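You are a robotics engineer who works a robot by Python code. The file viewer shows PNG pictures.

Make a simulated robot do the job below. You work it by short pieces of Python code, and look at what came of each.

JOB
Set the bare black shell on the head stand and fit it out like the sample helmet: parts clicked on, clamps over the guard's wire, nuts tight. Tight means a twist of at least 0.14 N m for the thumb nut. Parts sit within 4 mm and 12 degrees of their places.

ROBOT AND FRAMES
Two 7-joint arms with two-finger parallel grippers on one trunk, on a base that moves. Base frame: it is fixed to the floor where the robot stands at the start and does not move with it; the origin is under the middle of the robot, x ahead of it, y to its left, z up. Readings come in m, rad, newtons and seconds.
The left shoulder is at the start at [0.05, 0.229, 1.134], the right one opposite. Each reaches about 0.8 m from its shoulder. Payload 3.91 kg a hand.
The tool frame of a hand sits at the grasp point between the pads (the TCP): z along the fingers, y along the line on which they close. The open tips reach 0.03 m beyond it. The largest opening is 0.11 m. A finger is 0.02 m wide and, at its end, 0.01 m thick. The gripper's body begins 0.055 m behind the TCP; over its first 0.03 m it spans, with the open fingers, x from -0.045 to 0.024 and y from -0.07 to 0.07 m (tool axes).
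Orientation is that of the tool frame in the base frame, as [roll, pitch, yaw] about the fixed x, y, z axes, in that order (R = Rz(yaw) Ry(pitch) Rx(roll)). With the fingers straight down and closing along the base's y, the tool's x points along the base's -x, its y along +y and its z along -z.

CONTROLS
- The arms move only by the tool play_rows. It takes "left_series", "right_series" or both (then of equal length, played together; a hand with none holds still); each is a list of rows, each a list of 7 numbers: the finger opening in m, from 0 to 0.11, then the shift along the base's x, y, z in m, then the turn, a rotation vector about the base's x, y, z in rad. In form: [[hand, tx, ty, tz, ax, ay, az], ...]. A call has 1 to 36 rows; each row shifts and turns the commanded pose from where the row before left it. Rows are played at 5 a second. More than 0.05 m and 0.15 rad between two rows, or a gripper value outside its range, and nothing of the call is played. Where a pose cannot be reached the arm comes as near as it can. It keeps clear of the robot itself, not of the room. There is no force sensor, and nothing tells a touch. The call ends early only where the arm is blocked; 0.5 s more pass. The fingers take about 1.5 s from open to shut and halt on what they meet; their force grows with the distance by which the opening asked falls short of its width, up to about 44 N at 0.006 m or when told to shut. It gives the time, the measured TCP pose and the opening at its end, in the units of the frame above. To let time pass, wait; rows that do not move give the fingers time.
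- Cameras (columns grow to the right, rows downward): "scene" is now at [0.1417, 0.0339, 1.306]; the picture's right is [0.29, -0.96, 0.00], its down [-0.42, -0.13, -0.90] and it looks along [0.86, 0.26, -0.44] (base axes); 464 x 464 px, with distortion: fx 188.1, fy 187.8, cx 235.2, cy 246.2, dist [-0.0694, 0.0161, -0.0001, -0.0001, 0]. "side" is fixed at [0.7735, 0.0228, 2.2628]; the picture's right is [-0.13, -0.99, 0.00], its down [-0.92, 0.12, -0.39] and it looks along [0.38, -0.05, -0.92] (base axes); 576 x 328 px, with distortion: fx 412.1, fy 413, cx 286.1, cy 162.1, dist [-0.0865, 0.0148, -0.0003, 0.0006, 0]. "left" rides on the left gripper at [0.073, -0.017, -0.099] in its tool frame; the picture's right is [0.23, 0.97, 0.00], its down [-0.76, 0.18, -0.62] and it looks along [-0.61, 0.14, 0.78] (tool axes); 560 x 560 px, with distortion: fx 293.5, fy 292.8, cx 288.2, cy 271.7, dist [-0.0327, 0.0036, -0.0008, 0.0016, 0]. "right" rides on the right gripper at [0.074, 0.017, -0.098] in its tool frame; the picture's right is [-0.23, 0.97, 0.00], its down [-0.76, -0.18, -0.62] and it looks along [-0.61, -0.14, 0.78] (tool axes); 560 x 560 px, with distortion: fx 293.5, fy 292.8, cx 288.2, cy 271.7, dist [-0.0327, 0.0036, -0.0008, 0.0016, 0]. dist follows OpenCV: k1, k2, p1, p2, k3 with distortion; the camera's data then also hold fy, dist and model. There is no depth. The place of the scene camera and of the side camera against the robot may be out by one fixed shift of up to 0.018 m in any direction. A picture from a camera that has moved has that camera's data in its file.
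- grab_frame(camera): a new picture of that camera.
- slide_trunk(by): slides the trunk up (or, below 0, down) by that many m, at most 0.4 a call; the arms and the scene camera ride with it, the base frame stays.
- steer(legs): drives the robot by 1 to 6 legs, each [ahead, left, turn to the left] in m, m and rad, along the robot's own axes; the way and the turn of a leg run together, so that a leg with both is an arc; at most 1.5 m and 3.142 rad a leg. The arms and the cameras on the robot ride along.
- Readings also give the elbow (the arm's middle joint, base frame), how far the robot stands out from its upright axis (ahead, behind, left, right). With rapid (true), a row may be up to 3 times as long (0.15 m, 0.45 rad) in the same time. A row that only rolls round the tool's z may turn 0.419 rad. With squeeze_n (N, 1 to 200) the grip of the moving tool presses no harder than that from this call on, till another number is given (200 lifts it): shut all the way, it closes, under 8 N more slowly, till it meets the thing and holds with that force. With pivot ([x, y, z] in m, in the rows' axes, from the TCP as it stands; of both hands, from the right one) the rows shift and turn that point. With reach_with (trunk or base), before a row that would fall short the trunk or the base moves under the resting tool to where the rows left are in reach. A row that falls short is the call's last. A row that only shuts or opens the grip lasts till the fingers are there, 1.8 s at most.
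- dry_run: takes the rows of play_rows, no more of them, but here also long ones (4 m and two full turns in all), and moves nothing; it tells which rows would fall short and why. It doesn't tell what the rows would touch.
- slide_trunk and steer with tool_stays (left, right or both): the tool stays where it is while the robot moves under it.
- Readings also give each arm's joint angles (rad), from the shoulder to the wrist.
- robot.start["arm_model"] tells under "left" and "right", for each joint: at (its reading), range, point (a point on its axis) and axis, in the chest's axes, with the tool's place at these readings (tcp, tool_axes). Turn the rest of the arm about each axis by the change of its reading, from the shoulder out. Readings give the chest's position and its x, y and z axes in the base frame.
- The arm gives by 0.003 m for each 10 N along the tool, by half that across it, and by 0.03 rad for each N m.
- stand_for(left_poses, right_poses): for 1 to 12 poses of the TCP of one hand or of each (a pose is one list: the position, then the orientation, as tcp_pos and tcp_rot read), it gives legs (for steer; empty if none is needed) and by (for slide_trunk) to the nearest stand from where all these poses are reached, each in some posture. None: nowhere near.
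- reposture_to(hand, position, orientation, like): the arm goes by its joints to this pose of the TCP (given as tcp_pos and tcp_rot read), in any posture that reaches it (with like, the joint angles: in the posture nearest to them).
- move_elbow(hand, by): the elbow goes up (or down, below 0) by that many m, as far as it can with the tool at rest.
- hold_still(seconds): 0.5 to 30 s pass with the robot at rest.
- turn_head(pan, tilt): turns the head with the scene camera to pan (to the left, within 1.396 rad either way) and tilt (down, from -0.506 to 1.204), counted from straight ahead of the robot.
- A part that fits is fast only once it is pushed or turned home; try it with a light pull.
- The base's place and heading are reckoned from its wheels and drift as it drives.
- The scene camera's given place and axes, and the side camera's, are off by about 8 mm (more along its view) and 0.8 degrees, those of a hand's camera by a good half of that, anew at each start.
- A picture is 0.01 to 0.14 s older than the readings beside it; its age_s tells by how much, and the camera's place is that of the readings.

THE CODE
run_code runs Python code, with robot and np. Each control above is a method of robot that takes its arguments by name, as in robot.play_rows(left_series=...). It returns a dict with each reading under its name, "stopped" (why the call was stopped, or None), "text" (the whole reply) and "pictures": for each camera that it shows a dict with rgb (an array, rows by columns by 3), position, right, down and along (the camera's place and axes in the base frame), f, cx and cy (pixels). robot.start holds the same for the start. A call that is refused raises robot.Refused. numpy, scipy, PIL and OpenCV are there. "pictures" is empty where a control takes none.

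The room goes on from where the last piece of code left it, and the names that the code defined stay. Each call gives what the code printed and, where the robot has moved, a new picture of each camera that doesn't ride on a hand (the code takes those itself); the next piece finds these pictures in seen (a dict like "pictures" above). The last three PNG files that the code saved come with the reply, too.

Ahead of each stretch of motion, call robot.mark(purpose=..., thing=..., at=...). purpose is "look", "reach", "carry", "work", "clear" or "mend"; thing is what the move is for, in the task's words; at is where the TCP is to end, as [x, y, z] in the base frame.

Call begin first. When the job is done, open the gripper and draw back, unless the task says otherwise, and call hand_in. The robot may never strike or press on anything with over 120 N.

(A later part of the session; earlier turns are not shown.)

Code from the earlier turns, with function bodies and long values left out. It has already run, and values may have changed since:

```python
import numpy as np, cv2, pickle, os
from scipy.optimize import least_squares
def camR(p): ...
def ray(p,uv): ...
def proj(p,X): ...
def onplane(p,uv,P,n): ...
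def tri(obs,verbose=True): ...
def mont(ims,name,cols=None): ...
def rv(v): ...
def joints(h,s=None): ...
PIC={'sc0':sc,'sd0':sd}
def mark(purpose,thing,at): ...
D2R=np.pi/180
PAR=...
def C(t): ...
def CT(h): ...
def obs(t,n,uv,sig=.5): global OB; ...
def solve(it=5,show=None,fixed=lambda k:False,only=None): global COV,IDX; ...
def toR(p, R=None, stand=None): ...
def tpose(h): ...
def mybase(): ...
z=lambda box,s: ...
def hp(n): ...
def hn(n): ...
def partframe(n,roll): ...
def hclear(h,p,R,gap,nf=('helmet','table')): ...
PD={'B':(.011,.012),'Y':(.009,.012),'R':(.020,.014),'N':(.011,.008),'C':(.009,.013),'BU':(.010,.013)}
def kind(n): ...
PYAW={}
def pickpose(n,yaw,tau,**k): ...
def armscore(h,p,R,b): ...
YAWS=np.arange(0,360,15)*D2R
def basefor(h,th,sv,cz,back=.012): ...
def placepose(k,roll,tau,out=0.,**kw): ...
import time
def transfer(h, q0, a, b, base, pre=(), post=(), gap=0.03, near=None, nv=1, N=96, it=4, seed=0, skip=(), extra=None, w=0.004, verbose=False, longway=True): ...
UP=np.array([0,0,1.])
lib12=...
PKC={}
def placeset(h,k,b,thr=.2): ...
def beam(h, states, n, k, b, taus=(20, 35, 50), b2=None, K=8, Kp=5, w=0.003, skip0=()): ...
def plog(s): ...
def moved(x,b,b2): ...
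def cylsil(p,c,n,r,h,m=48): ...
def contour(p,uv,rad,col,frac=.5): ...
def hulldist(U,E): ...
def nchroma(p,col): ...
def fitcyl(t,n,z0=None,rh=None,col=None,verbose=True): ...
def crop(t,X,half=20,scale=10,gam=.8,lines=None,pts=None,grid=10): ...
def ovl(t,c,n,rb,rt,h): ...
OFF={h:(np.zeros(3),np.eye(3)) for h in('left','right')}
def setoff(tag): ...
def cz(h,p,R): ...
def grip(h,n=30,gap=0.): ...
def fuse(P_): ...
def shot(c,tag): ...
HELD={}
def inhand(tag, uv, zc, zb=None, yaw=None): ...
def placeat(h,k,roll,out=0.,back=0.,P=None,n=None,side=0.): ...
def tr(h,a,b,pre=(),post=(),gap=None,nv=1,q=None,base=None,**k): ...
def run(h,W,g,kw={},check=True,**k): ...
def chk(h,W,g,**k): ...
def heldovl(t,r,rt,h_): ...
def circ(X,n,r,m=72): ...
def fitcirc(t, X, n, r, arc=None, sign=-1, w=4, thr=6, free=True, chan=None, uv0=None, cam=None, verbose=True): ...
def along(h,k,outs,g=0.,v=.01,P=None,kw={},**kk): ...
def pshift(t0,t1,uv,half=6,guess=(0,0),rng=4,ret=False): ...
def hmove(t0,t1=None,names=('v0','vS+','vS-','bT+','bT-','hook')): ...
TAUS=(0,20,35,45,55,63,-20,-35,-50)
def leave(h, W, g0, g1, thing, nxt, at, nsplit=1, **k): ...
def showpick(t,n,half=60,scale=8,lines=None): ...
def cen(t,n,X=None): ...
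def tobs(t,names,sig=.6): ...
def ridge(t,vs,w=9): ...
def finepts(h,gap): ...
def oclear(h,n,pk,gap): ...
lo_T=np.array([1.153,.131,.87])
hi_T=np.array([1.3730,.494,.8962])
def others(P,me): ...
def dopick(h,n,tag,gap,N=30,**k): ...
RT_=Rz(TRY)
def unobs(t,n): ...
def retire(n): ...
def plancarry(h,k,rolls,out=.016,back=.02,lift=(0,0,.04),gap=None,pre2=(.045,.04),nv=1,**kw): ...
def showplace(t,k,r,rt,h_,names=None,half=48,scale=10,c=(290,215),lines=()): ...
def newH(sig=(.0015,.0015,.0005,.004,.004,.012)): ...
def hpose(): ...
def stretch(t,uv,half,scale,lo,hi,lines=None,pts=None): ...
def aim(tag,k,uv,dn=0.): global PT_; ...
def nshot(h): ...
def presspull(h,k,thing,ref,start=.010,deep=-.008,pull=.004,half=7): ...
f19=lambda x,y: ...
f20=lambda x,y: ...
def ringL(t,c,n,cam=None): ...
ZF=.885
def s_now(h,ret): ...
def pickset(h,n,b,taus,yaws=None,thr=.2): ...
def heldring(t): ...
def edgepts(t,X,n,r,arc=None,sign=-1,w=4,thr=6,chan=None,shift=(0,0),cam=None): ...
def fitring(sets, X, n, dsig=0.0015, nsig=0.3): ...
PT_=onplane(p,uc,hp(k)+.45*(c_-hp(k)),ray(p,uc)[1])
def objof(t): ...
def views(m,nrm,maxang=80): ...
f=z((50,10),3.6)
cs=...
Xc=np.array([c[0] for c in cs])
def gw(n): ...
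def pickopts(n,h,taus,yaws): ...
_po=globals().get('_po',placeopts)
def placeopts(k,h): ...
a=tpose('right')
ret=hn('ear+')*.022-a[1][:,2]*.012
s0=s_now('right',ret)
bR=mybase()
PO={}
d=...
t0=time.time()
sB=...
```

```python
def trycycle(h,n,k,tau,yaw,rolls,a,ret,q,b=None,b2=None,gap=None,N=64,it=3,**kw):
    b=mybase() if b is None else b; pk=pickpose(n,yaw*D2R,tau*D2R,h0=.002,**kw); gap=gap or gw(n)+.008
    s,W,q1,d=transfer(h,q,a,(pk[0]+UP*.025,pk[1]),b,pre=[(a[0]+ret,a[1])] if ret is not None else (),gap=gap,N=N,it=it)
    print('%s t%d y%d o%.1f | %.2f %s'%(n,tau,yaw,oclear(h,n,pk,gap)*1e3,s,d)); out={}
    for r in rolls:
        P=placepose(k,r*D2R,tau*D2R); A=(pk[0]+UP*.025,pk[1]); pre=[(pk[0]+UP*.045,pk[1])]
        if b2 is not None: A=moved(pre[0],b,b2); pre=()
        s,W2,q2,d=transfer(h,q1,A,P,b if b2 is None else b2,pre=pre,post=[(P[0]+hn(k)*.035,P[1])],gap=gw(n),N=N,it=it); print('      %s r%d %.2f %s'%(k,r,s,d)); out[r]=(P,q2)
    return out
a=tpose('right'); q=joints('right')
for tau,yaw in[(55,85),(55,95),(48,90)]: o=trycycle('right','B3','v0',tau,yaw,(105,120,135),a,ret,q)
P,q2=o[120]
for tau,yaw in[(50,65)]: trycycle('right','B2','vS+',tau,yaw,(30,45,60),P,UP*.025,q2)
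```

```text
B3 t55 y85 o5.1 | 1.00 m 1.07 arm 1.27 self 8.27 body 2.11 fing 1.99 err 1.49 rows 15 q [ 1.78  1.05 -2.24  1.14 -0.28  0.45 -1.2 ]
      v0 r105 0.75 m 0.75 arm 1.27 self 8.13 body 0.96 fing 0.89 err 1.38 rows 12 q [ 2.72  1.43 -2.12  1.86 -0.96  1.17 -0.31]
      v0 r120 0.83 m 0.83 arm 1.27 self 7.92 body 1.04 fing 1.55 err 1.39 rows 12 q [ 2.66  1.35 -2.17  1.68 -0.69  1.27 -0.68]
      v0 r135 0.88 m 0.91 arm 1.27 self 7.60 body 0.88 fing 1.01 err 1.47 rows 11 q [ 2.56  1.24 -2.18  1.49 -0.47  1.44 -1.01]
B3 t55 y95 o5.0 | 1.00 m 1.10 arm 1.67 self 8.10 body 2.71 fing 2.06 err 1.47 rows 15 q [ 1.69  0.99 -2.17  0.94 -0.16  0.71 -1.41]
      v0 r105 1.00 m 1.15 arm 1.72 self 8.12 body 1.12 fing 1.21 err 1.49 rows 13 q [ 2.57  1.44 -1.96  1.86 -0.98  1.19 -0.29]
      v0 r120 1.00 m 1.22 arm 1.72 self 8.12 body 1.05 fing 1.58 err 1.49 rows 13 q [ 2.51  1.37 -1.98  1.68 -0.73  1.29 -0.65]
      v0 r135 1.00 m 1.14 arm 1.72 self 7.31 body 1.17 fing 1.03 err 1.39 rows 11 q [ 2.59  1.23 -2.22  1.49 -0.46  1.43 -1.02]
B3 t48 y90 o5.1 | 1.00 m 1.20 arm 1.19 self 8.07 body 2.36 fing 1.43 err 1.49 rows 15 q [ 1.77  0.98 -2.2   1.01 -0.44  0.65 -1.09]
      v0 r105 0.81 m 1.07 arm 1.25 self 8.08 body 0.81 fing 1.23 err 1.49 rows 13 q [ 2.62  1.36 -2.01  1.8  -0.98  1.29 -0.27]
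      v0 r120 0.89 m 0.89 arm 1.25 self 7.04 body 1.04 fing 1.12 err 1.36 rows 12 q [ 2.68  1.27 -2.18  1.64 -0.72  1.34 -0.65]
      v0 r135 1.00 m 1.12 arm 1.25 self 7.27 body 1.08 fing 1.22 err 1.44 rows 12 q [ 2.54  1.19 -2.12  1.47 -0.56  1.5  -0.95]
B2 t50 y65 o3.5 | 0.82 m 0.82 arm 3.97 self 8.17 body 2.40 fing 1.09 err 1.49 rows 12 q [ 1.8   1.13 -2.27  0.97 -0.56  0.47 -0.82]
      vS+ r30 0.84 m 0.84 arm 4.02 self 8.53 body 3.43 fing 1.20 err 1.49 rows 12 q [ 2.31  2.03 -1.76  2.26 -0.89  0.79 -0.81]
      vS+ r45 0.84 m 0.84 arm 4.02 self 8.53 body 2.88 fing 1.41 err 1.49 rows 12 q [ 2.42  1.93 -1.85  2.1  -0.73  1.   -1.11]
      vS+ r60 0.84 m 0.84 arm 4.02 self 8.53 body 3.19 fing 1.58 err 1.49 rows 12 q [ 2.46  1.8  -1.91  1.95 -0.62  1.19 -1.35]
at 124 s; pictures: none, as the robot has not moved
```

```python
TAU=53*D2R; YAW=95*D2R; pk=pickpose('B3',YAW,TAU,h0=.002); print(oclear('right','B3',pk,.029),hclear('right',*pk,.029))
a=tpose('right'); W,qe,s=tr('right',a,(pk[0]+UP*.025,pk[1]),pre=[(a[0]+ret,a[1])],gap=.046); chk('right',W,.046)
def rimlines(t):
    p=C(t); out=[]
    for d in(0,.003):
        lo=lo_T+d; hi=hi_T-d; cs=[(lo[0],lo[1]),(hi[0],lo[1]),(hi[0],hi[1]),(lo[0],hi[1]),(lo[0],lo[1])]
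        for u,v in zip(cs[:-1],cs[1:]):
            X=np.array([RT_@[*(np.array(u)+(np.array(v)-u)*s),.896] for s in np.linspace(0,1,40)]); c=(X-p['position'])@camR(p); X=X[(c[:,2]>.03)&(np.hypot(c[:,0],c[:,1])<1.5*c[:,2])]
            if len(X)>1: out.append(proj(p,X))
    return out
if s>.7:
    leave('right',W,.046,.029,'red ear ring','blue vent cap',pk[0]); t=nshot('right'); print(t); shot('side','sd15')
    showpick(t,'B3',60,8,lines=ovl(t,np.r_[PAR['p','B3'][:2],ZF],UP,.011,.011,.008)+rimlines(t))
```

```text
0.0047761214258276175 {'table': np.float64(0.028000000000000008), 'wall': np.float64(0.15944584231896752), 'post': np.float64(0.4397983595718771), 'sample': np.float64(0.11396262794733047), 'helmet': np.float64(0.04544736444950104)}
1.00 m 1.42 arm 1.64 self 8.14 body 1.63 fing 1.41 err 1.50 rows 13 q [ 1.6   1.01 -1.97  0.93 -0.41  0.74 -1.26]
right 17 rows margin 0.42 (j3) err 0.000 0.00 clear 0.041 self 0.129 hand -0.003 helmet row 0 q [ 1.6   1.01 -1.97  0.93 -0.41  0.74 -1.26]
right at [1.224  0.4065 0.9374] meas-cmd mm [ 0.4  0.8 -0.6] deg [ 0.51  0.18 -0.01] gap 0.0293 q [ 1.58  1.01 -1.94  0.92 -0.41  0.76 -1.28] elb [1.03 0.04 1.13] cz 1.135
r35
at 128 s; pictures: scene, side, a1.png
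```

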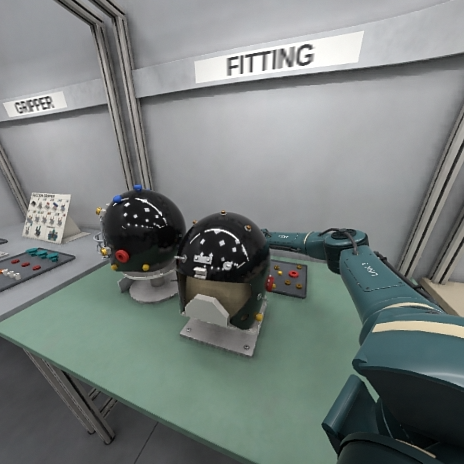

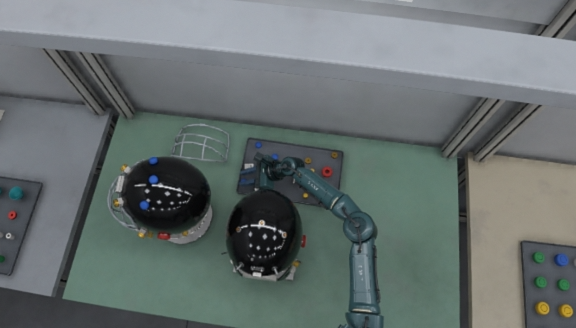

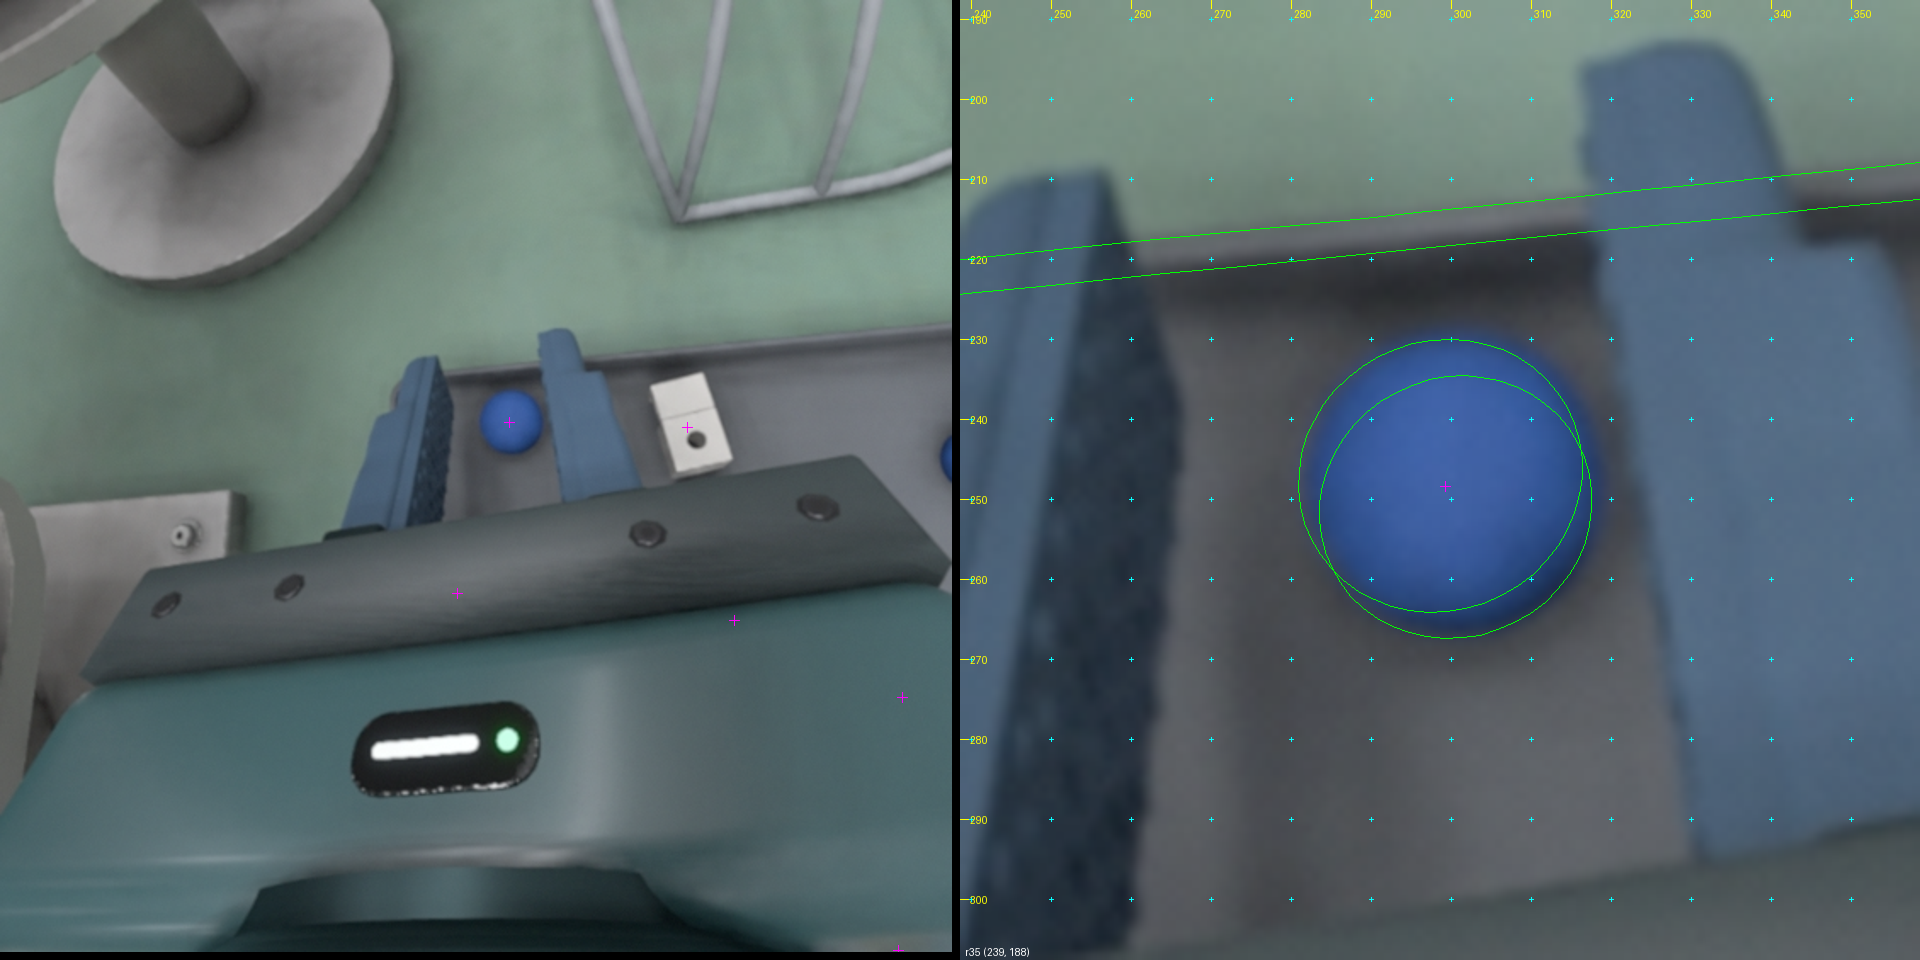

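```python
tobs('r35',['B3'],.4)
ok=dopick('right','B3','r35',.029,h0=.0017); t=nshot('right'); print(t)
showpick(t,'B3',48,10,lines=ovl(t,np.r_[PAR['p','B3'][:2],ZF],UP,.0115,.0115,.008))
```

```text
B3 [ 1.2 -0.8] r35 1 rms 0.05 worst B3 [-0.  0.] | nuis [-0.4  0.1  0. ] [-0.01 -0.02 -0.  ]
offset cmd-true mm [-0.1  0.1 -0.1] deg [-0.49 -0.26 -0.1 ]
right at [1.2239 0.405  0.9147] meas-cmd mm [ 0.2 -1.2  2.1] deg [0.66 0.31 0.19] gap 0.0293 q [ 1.51  0.99 -1.91  0.88 -0.39  0.74 -1.32] elb [1.03 0.05 1.12] cz 1.135
gap 0.0217
r36
at 130 s; pictures: scene, side, a1.png
```

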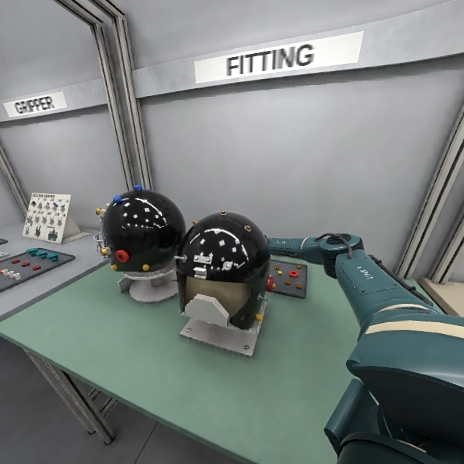

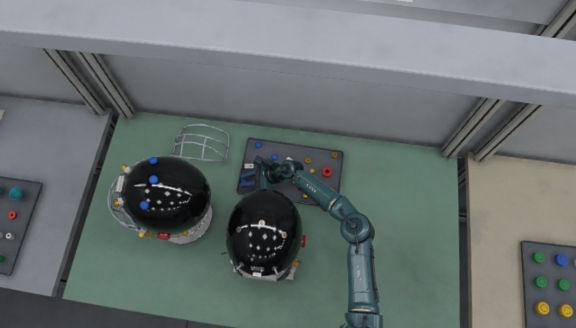

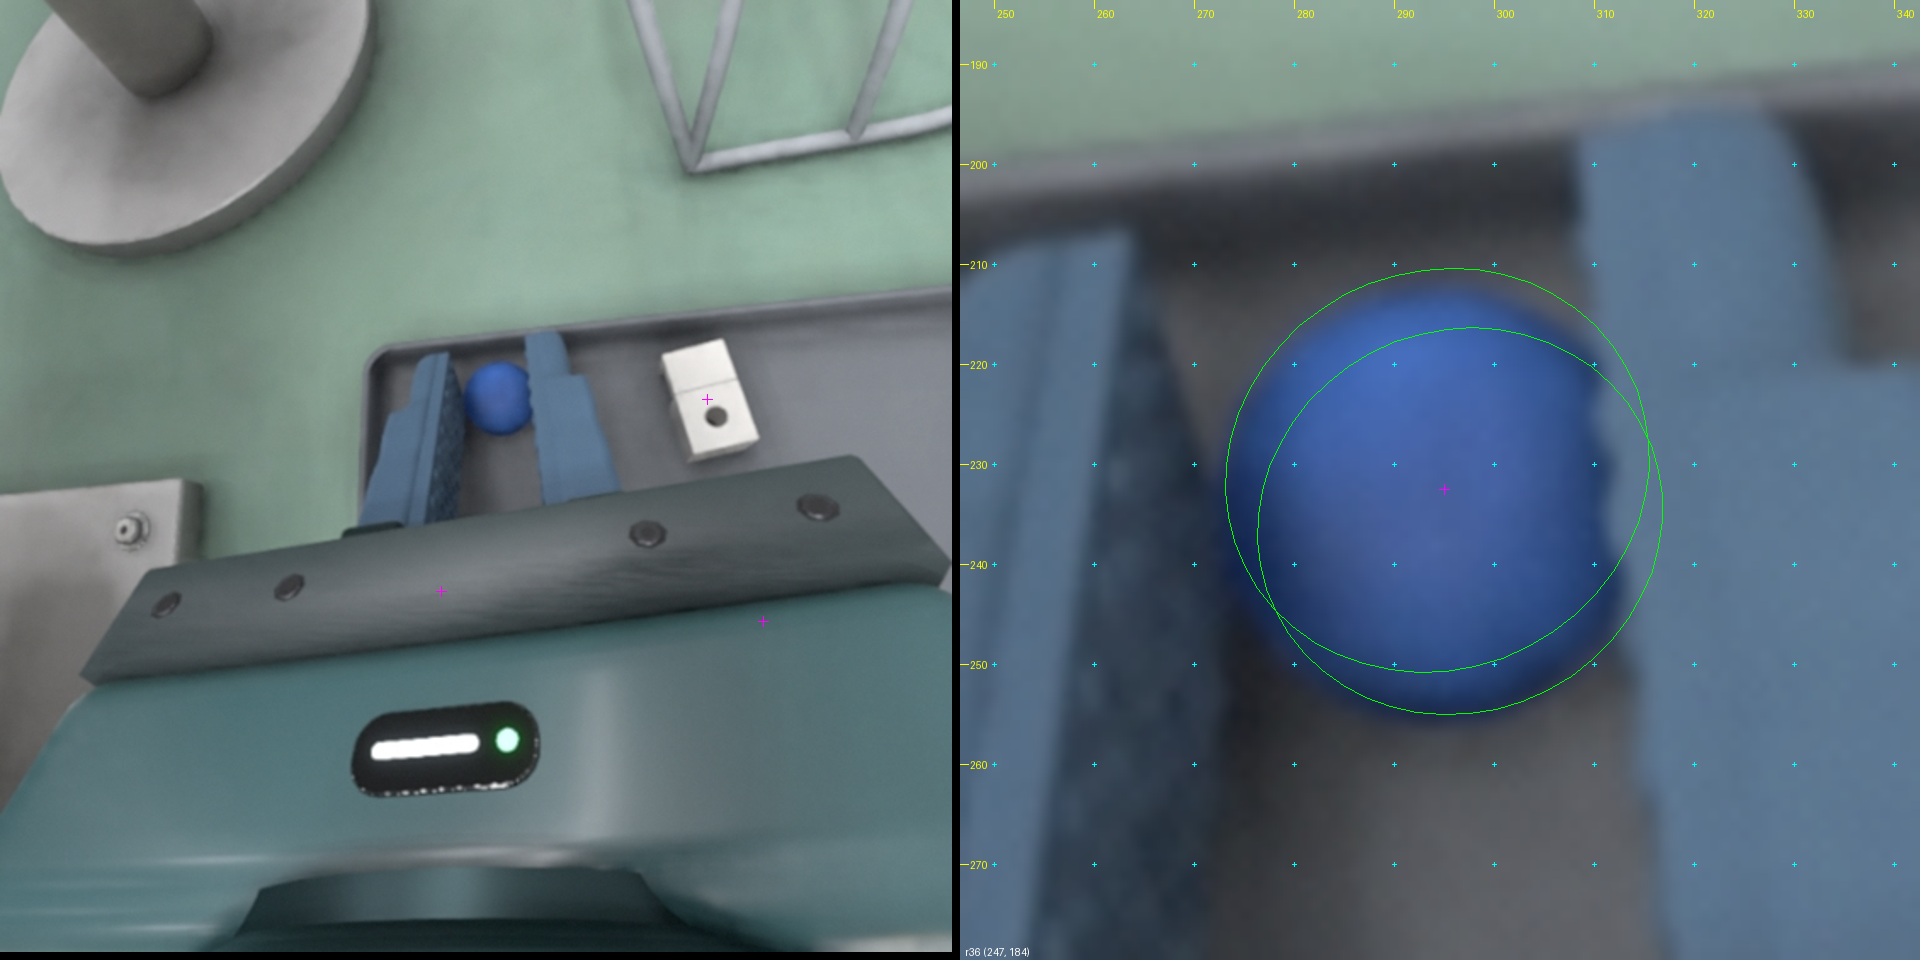

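```python
inhand('r36',(294.2,234.3),ZF+.004); k='v0'
PL=plancarry('right',k,(115,125),out=.016,back=.024,pre2=(.03,.06),lift=(0,-.004,.05),it=5)
r_=max(PL,key=lambda r:PL[r][2]); ROLL=r_*D2R; W=PL[r_][0]; sim=chk('right',W,0.022)
if PL[r_][2]>.8:
    mark('carry','blue vent cap',toR(placeat('right',k,ROLL)[0])); run('right',W,0.); t=nshot('right'); print(t)
    u1,L1=fitcirc(t,hp(k),hn(k),.0075,arc=(40,220),w=5); showplace(t,k,.0115,.0115,.008,lines=[L1])
```

```text
part in tool mm [-12.9   0.4  31.8] axis [ 0.797  0.002 -0.604]
115 helmet 0.023 1.00 m 1.60 arm 1.66 self 8.16 body 1.06 fing 1.06 err 1.50 rows 12 q [ 2.44  1.41 -1.8   1.69 -0.84  1.39 -0.51]
125 helmet 0.023 1.00 m 1.27 arm 1.66 self 8.00 body 1.18 fing 1.16 err 1.48 rows 11 q [ 2.48  1.33 -1.92  1.55 -0.68  1.46 -0.75]
right 13 rows margin 0.51 (j1) err 0.000 0.00 clear 0.041 self 0.129 hand 0.018 helmet row 9 q [ 2.43  1.41 -1.79  1.69 -0.84  1.39 -0.51]
right at [1.0185 0.2739 1.2457] meas-cmd mm [-1.1 -2.2 -0.4] deg [0.35 0.01 0.15] gap 0.0217 q [ 2.45  1.41 -1.81  1.69 -0.83  1.39 -0.52] elb [ 1.   -0.1   1.18] cz 1.1345
r37
r37 shift [ 2.5 -1. ] r 7.7 n 31 med 0.15
at 133 s; pictures: scene, side, a1.png
```

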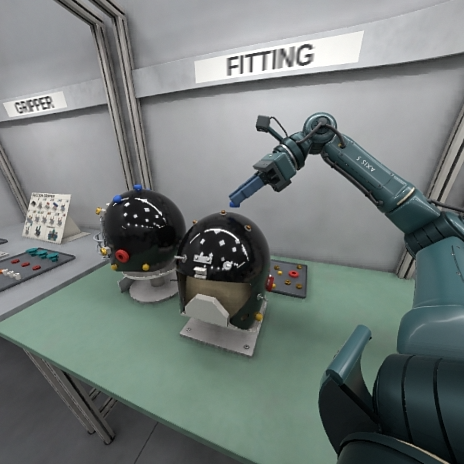

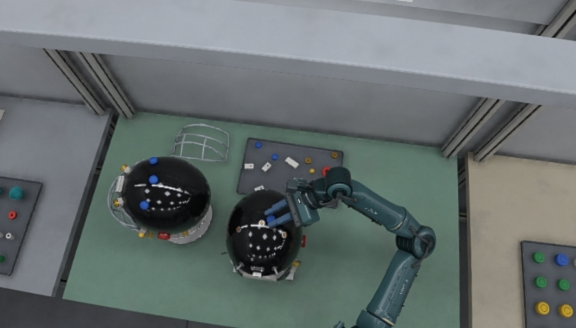

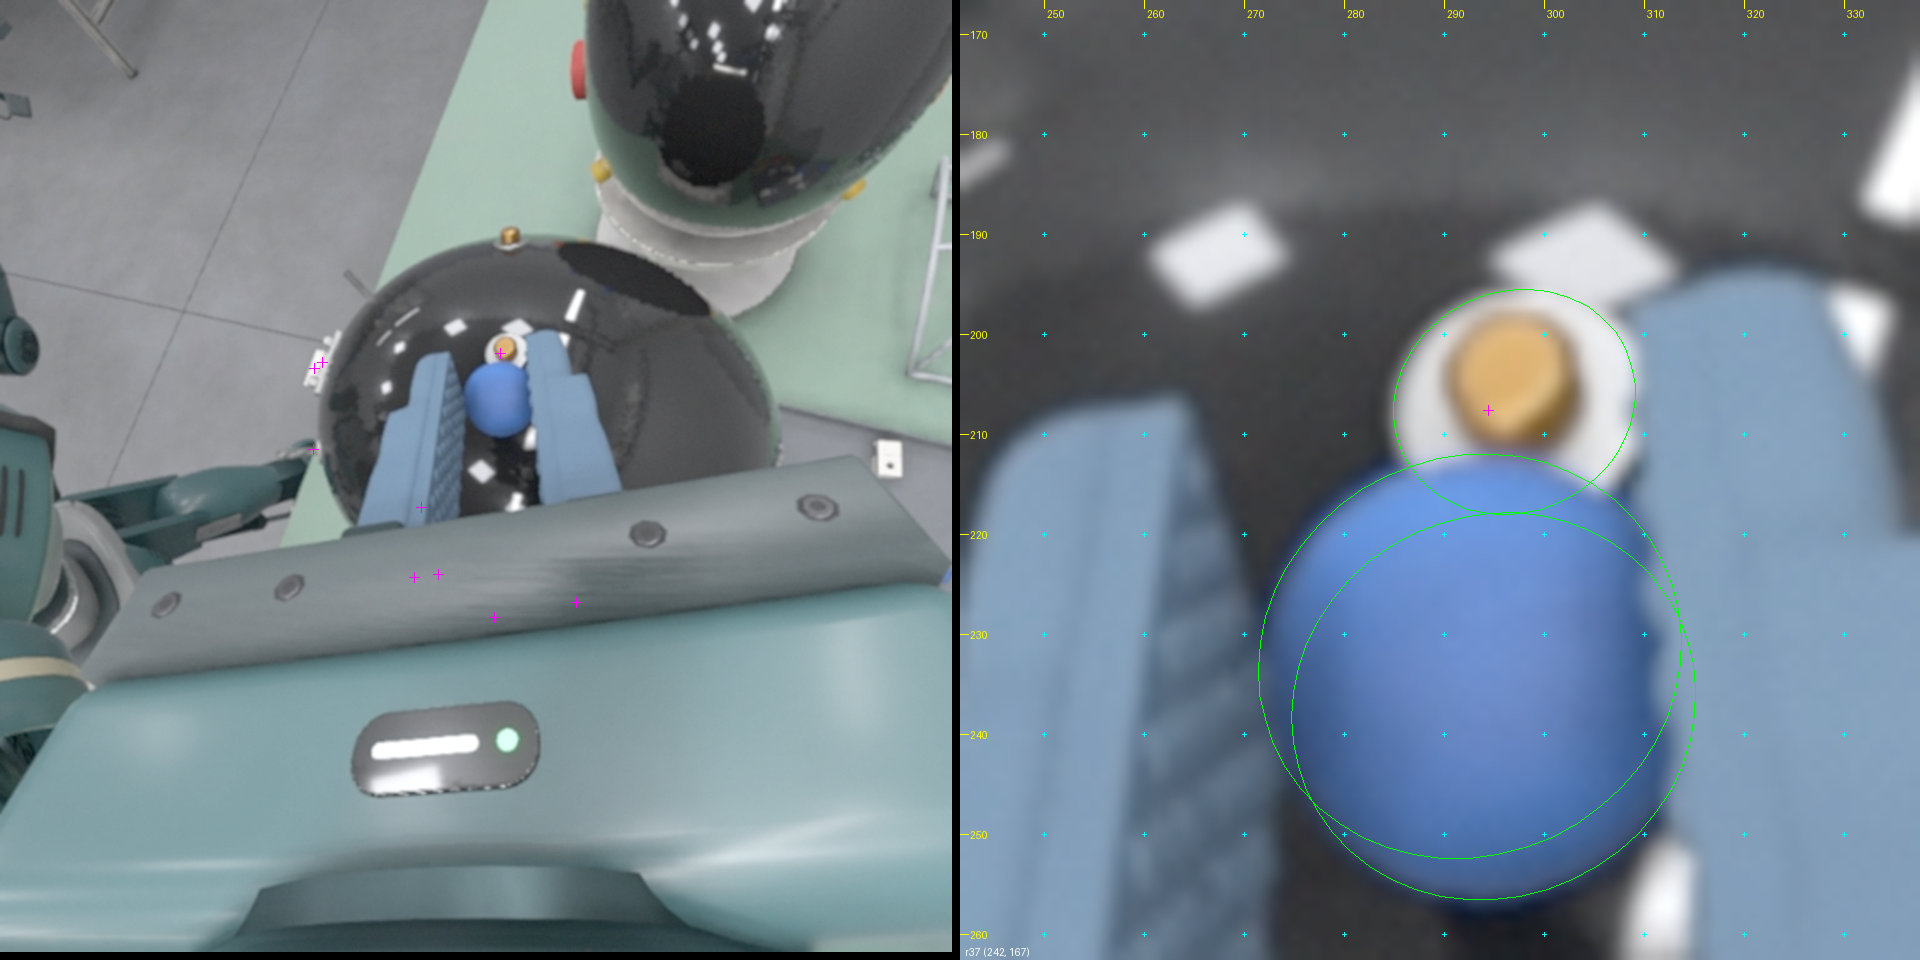

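```python
newH(); obs('r37','H:v0',(297.4,207.3),.5); obs('r37','H:v0t',(296.7,204),.5); solve(2,show=('r37',)); hpose()
aim('r37',k,(297.4,207.3))
t1,t2=presspull('right',k,'blue vent cap',['vS-','bTt-'],half=8)
showplace(t2,k,.0115,.0115,.008,c=(290,225))
```

```text
r37 2 rms 0.25 worst H:v0t [-0.2  0.2] | nuis [-0.3  0.1  0. ] [-0.   -0.02 -0.  ]
H [0.9951 0.327  1.0747] [   0.04   -0.   -179.49]
offset cmd-true mm [0.5 2.  1.1] deg [-0.37 -0.02 -0.16]
aim vs model mm [-0.  -0.1  0. ]
right at [1.0098 0.2986 1.2308] meas-cmd mm [-2.4 -2.1  7.9] deg [ 1.22  0.18 -0.13] gap 0.0217 q [ 2.4   1.39 -1.82  1.72 -0.84  1.29 -0.52] elb [ 1.   -0.09  1.19] cz 1.134
part by reading, mm (ahead,side,out) [1.  1.5 1.3] tilt 0.9
shell moved mm:  v0(0.3,1.3)? vS+(-0.4,-0.0) vS-(-0.1,0.1) bT+(-0.4,0.0) bT-(-0.0,0.4) hook(-0.1,0.4)
right at [1.0111 0.2993 1.2362] meas-cmd mm [-1.  -1.5  1.3] deg [ 0.44  0.11 -0.03] gap 0.0217 q [ 2.4   1.37 -1.81  1.7  -0.84  1.31 -0.51] elb [ 1.01 -0.09  1.19] cz 1.1338
part by reading, mm (ahead,side,out) [0.7 0.2 6.5] tilt 0.1
shell moved mm:  v0(4.5,0.7)? vS+(-0.2,0.4) vS-(-0.2,0.4) bT+(-0.2,1.0) bT-(0.8,0.6) hook(0.1,1.0)
vS- shift press->pull [0.6 4.2] if free [1.  4.2]
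bTt- shift press->pull [2.3 1.7] if free [2.6 3. ]
part in picture [0.2 0.1] r38 r39
at 136 s; pictures: scene, side, a1.png
```

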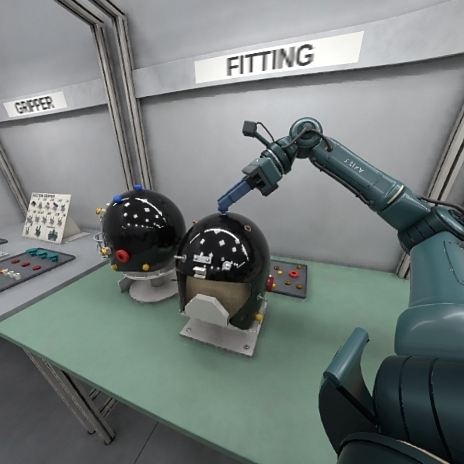

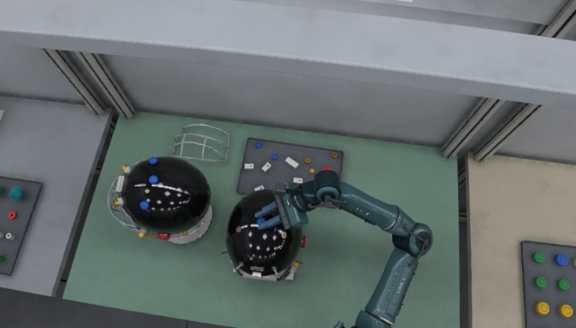

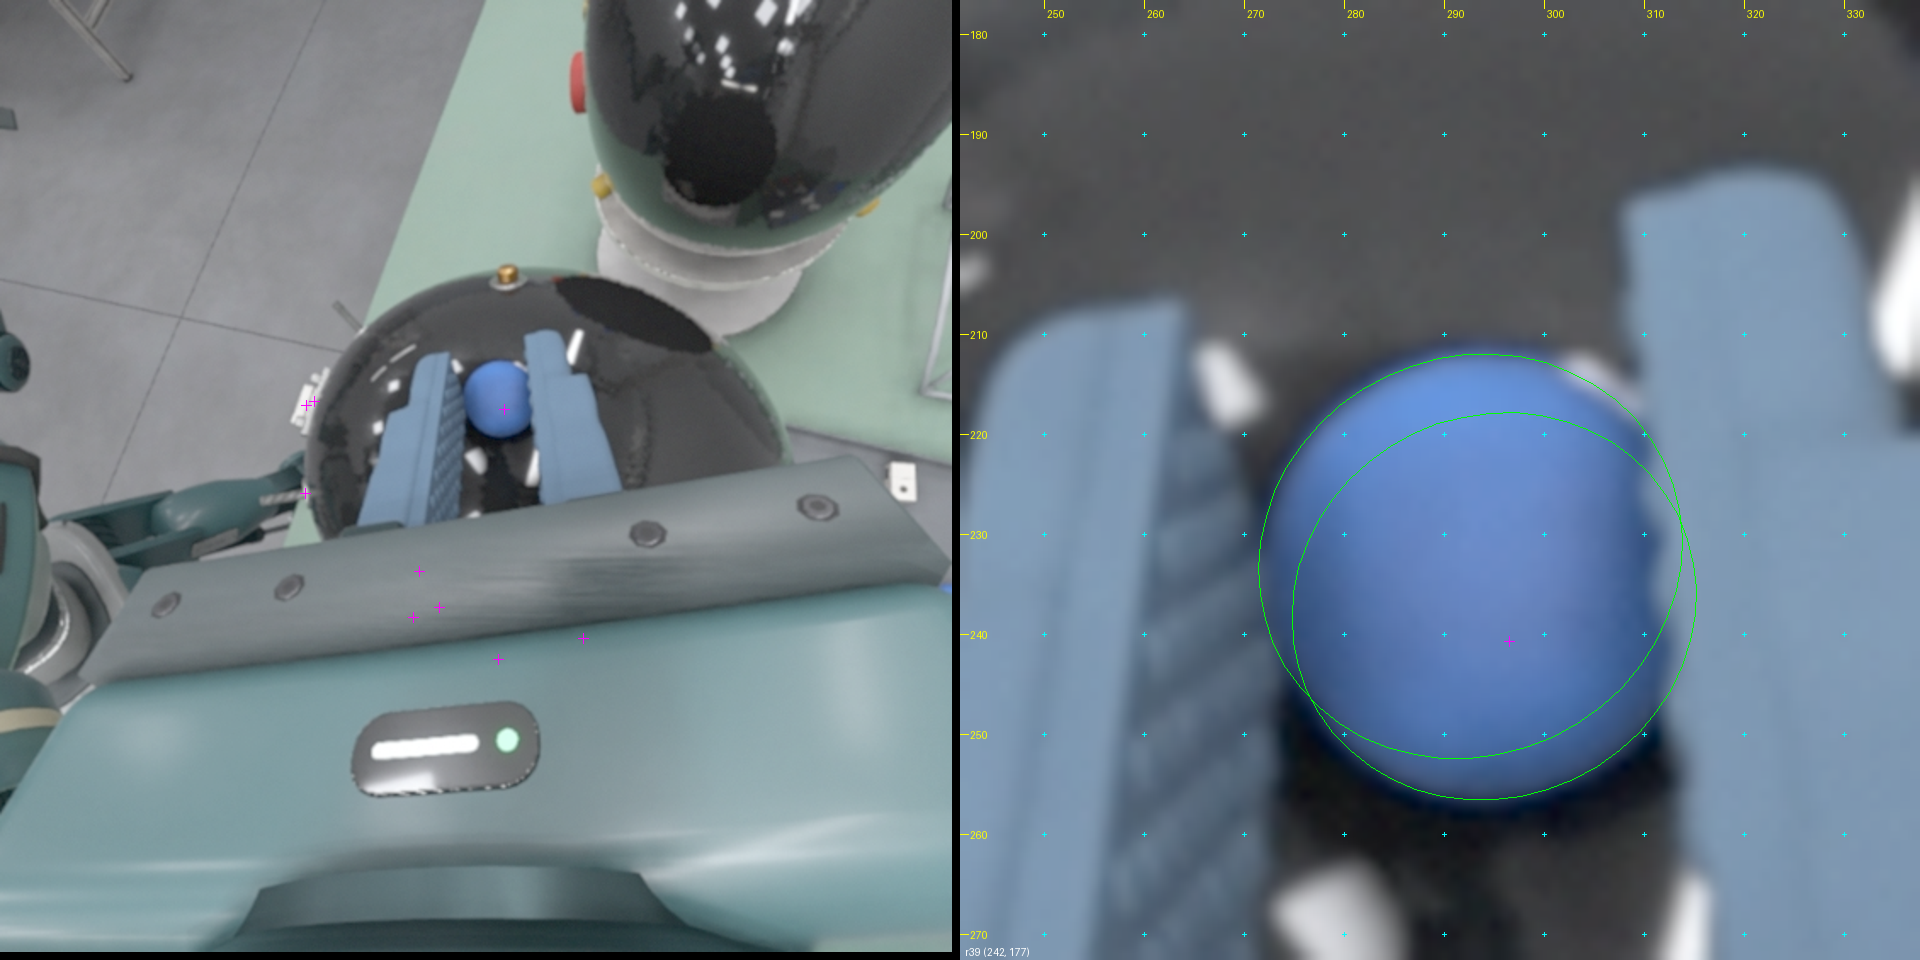

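```python
def autoreg(t0,t1,pts,half=8,sig=.4,verbose=True):
    # relative pose of picture t1 to t0 from patches around known 3D points; returns the corrected camera of t1
    p0,p1=C(t0),C(t1); U=[];X=[]
    for x,uv in pts:
        x=onplane(p0,uv,x,ray(p0,uv)[1]) if uv is not None else x; u0=proj(p0,x); g=proj(p1,x)-u0; d,m=pshift(t0,t1,u0,half,g,rng=7,ret=True)
        if m>.8: U.append(u0+d);X.append(x)
    def cam(y): R=camR(p1); q=dict(p1); R2=R@rv(y[3:]*.002); q.update(position=p1['position']+R@y[:3]*.001,right=R2[:,0],down=R2[:,1],along=R2[:,2]); return q
    o=least_squares(lambda y:np.r_[((np.atleast_2d(proj(cam(y),X))-U)/sig).ravel(),y/1.2],np.zeros(6),loss='soft_l1',f_scale=2)
    if verbose: print(t1,len(U),'patches, residual',np.abs(o.fun[:-6]*sig).max().round(2),'corr',o.x.round(1))
    return cam(o.x)
def heldworld(q,h):
    ct=CT(h); Rt=camR(q)@camR(ct).T; pt=q['position']-Rt@ct['position']; c,F=HELD[h]; return pt+Rt@c,Rt@F
def where(t0,t1,pts,k,**kw):
    q=autoreg(t0,t1,pts,**kw); c,F=heldworld(q,PIC[t1]['cam']); d=(c-PT_)@partframe(hn(k),ROLL); print(t1,'part by vision (ahead,side,out) mm',(d*1e3).round(1),'tilt %.1f'%np.degrees(np.arccos(min(1,F[:,2]@hn(k))))); return d
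pts=[(hp('vSt-'),(300,140)),(hp('bTt-'),(206,162)),(hp('hook'),(187,216)),(PAR['p','mYB'],(353,100)),(PAR['p','mR'],(340,40)),(PAR['p','C1'],(522,270)),(hp('bTt+'),(168,267))]
for t in('r38','r39'): where('r37',t,pts,k)
mont([crop(t,(294,232),40,10,.6,lines=heldovl(t,.0115,.0115,.008)) for t in('r37','r38','r39')],'a2.png')
```

```text
r38 6 patches, residual 1.66 corr [ 0.5 -1.3  1.4 -2.3  0.4 -0. ]
r38 part by vision (ahead,side,out) mm [ 1.7  0.4 -0.5] tilt 0.6
r39 6 patches, residual 1.14 corr [-0.2 -1.1  0.9 -0.8  1.   0. ]
r39 part by vision (ahead,side,out) mm [ 1.3 -0.2  5.3] tilt 0.0
at 136 s; pictures: none, as the robot has not moved
```

```python
G=partframe(hn(k),ROLL); OFF['right']=(OFF['right'][0]-G[:,0]*.0013,OFF['right'][1])
mark('work','blue vent cap',toR(placeat('right',k,ROLL)[0]))
along('right',k,[.003,-.013],blend=.003,v=.007,kw=dict(squeeze_n=44)); t3=nshot('right'); where('r37',t3,pts,k); hmove('sd15')
uv=proj(C('r38'),hp('vSt-')); print('left vent px vs first press',pshift('r38',t3,uv,8,rng=8),'cap',pshift('r38',t3,(292,245),10))
showplace(t3,k,.0115,.0115,.008,c=(290,225))
```

```text
right at [1.0106 0.298  1.2297] meas-cmd mm [-2.  -1.5 11.8] deg [ 2.07  0.24 -0.22] gap 0.0217 q [ 2.38  1.4  -1.8   1.73 -0.84  1.28 -0.52] elb [ 1.   -0.09  1.18] cz 1.1345
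part by reading, mm (ahead,side,out) [0.5 0.8 0.5] tilt 1.7
r40 6 patches, residual 1.13 corr [-0.2 -1.8  1.2 -2.6  0.4  0.7]
r40 part by vision (ahead,side,out) mm [ 1.   0.8 -0.1] tilt 1.4
shell moved mm:  v0(0.3,0.6)? vS+(0.0,-0.0) vS-(0.0,0.1) bT+(0.1,0.7) bT-(0.3,1.0) hook(0.3,0.5)
left vent px vs first press [0.6062 1.0685] cap [0.0862 0.0241]
at 137 s; pictures: scene, side, a1.png
```

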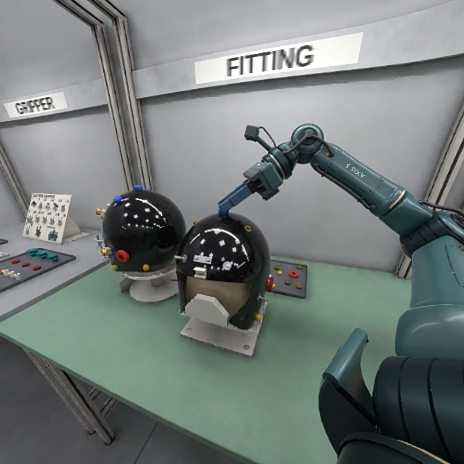

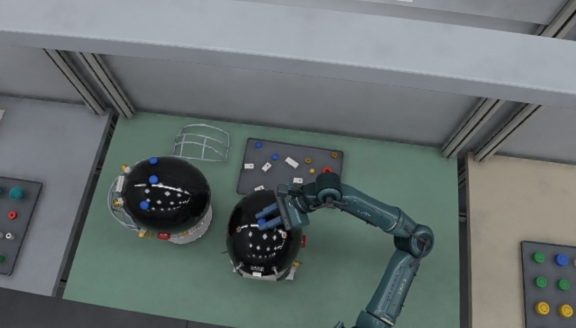

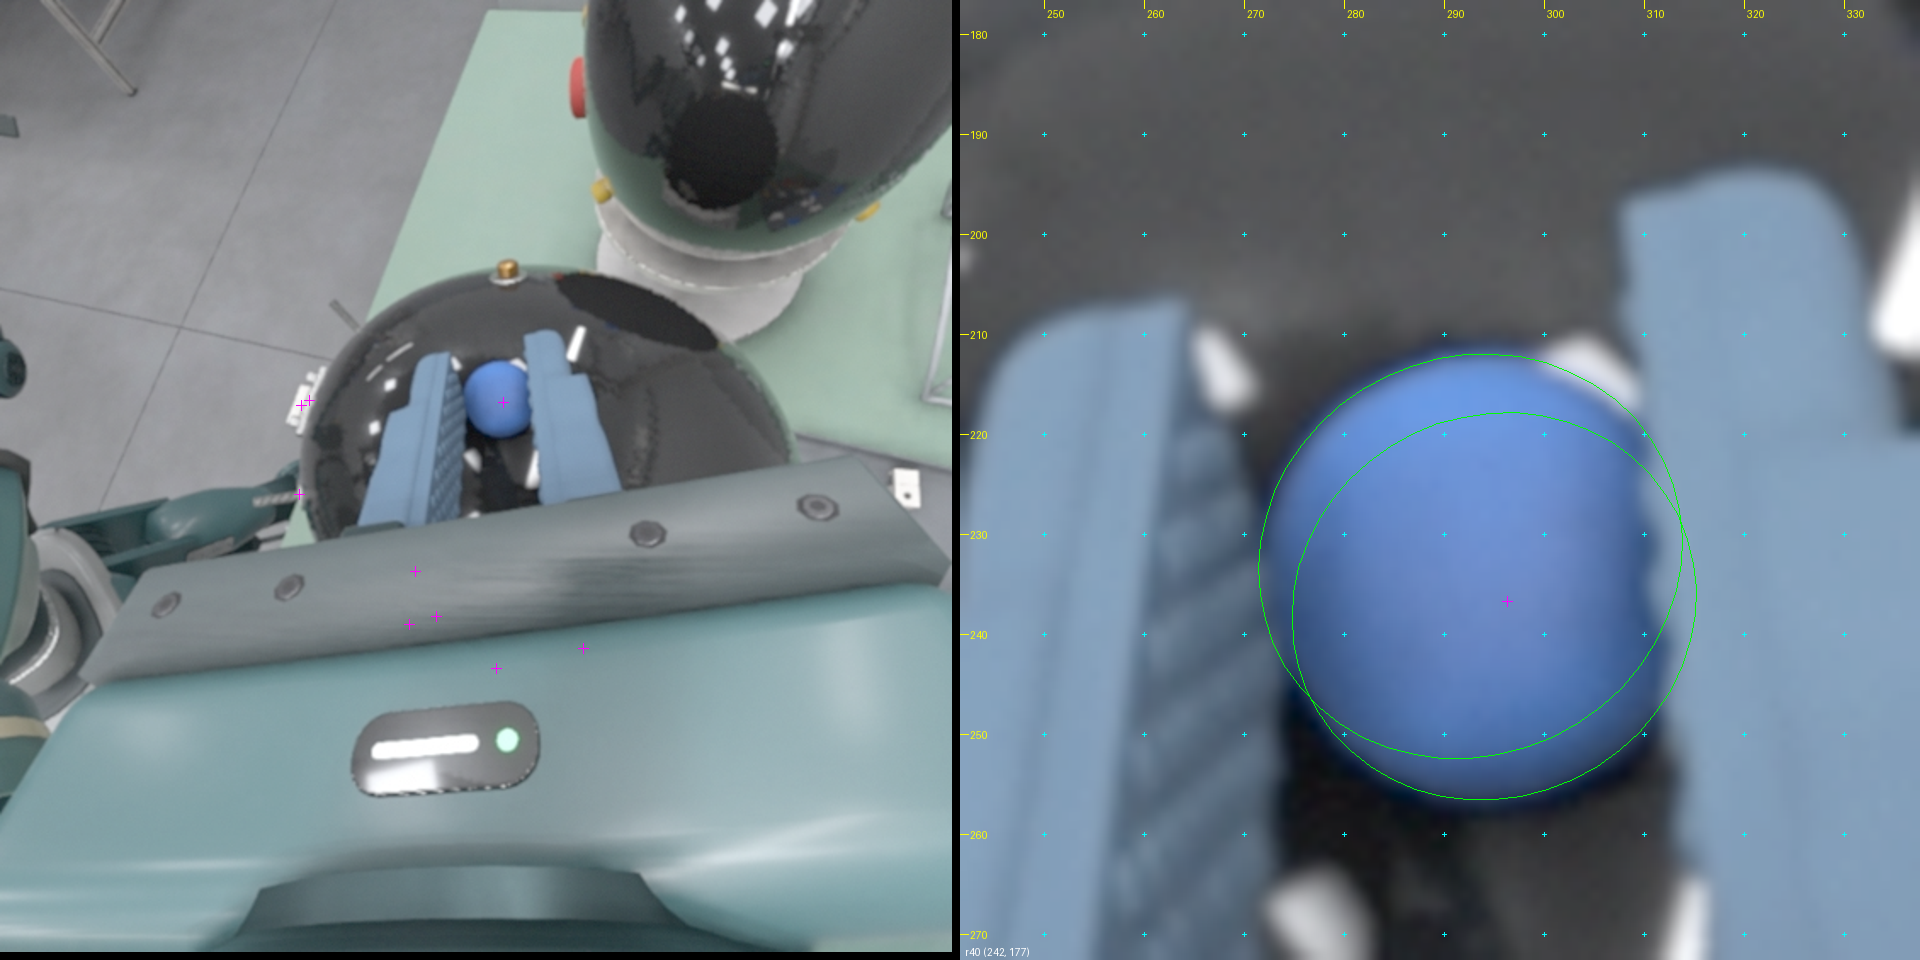

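```python
along('right',k,[.003],v=.008); t4=nshot('right'); where('r37',t4,pts,k); hmove('sd15')
print('left vent px press->pull',pshift(t3,t4,uv,8,rng=8),'cap',pshift(t3,t4,(292,245),10))
showplace(t4,k,.0115,.0115,.008,c=(290,225))
```

```text
right at [1.0115 0.2979 1.2311] meas-cmd mm [-1.2 -1.7 -2.8] deg [ 0.27 -0.07  0.  ] gap 0.0217 q [ 2.38  1.38 -1.79  1.71 -0.85  1.31 -0.51] elb [ 1.01 -0.09  1.19] cz 1.1343
part by reading, mm (ahead,side,out) [-0.9  0.3  1.3] tilt 0.1
r41 6 patches, residual 0.96 corr [-0.9 -2.2  2.1 -0.8  1.4  0.1]
r41 part by vision (ahead,side,out) mm [ 1.3  0.2 -0.1] tilt 0.3
shell moved mm:  v0(2.1,-2.1)? vS+(0.6,-1.1) vS-(0.6,-0.5) bT+(0.6,-0.7) bT-(1.2,-0.7) hook(0.7,-0.7)
left vent px press->pull [-0.528  -2.4381] cap [0.0356 0.2253]
at 138 s; pictures: scene, side, a1.png
```

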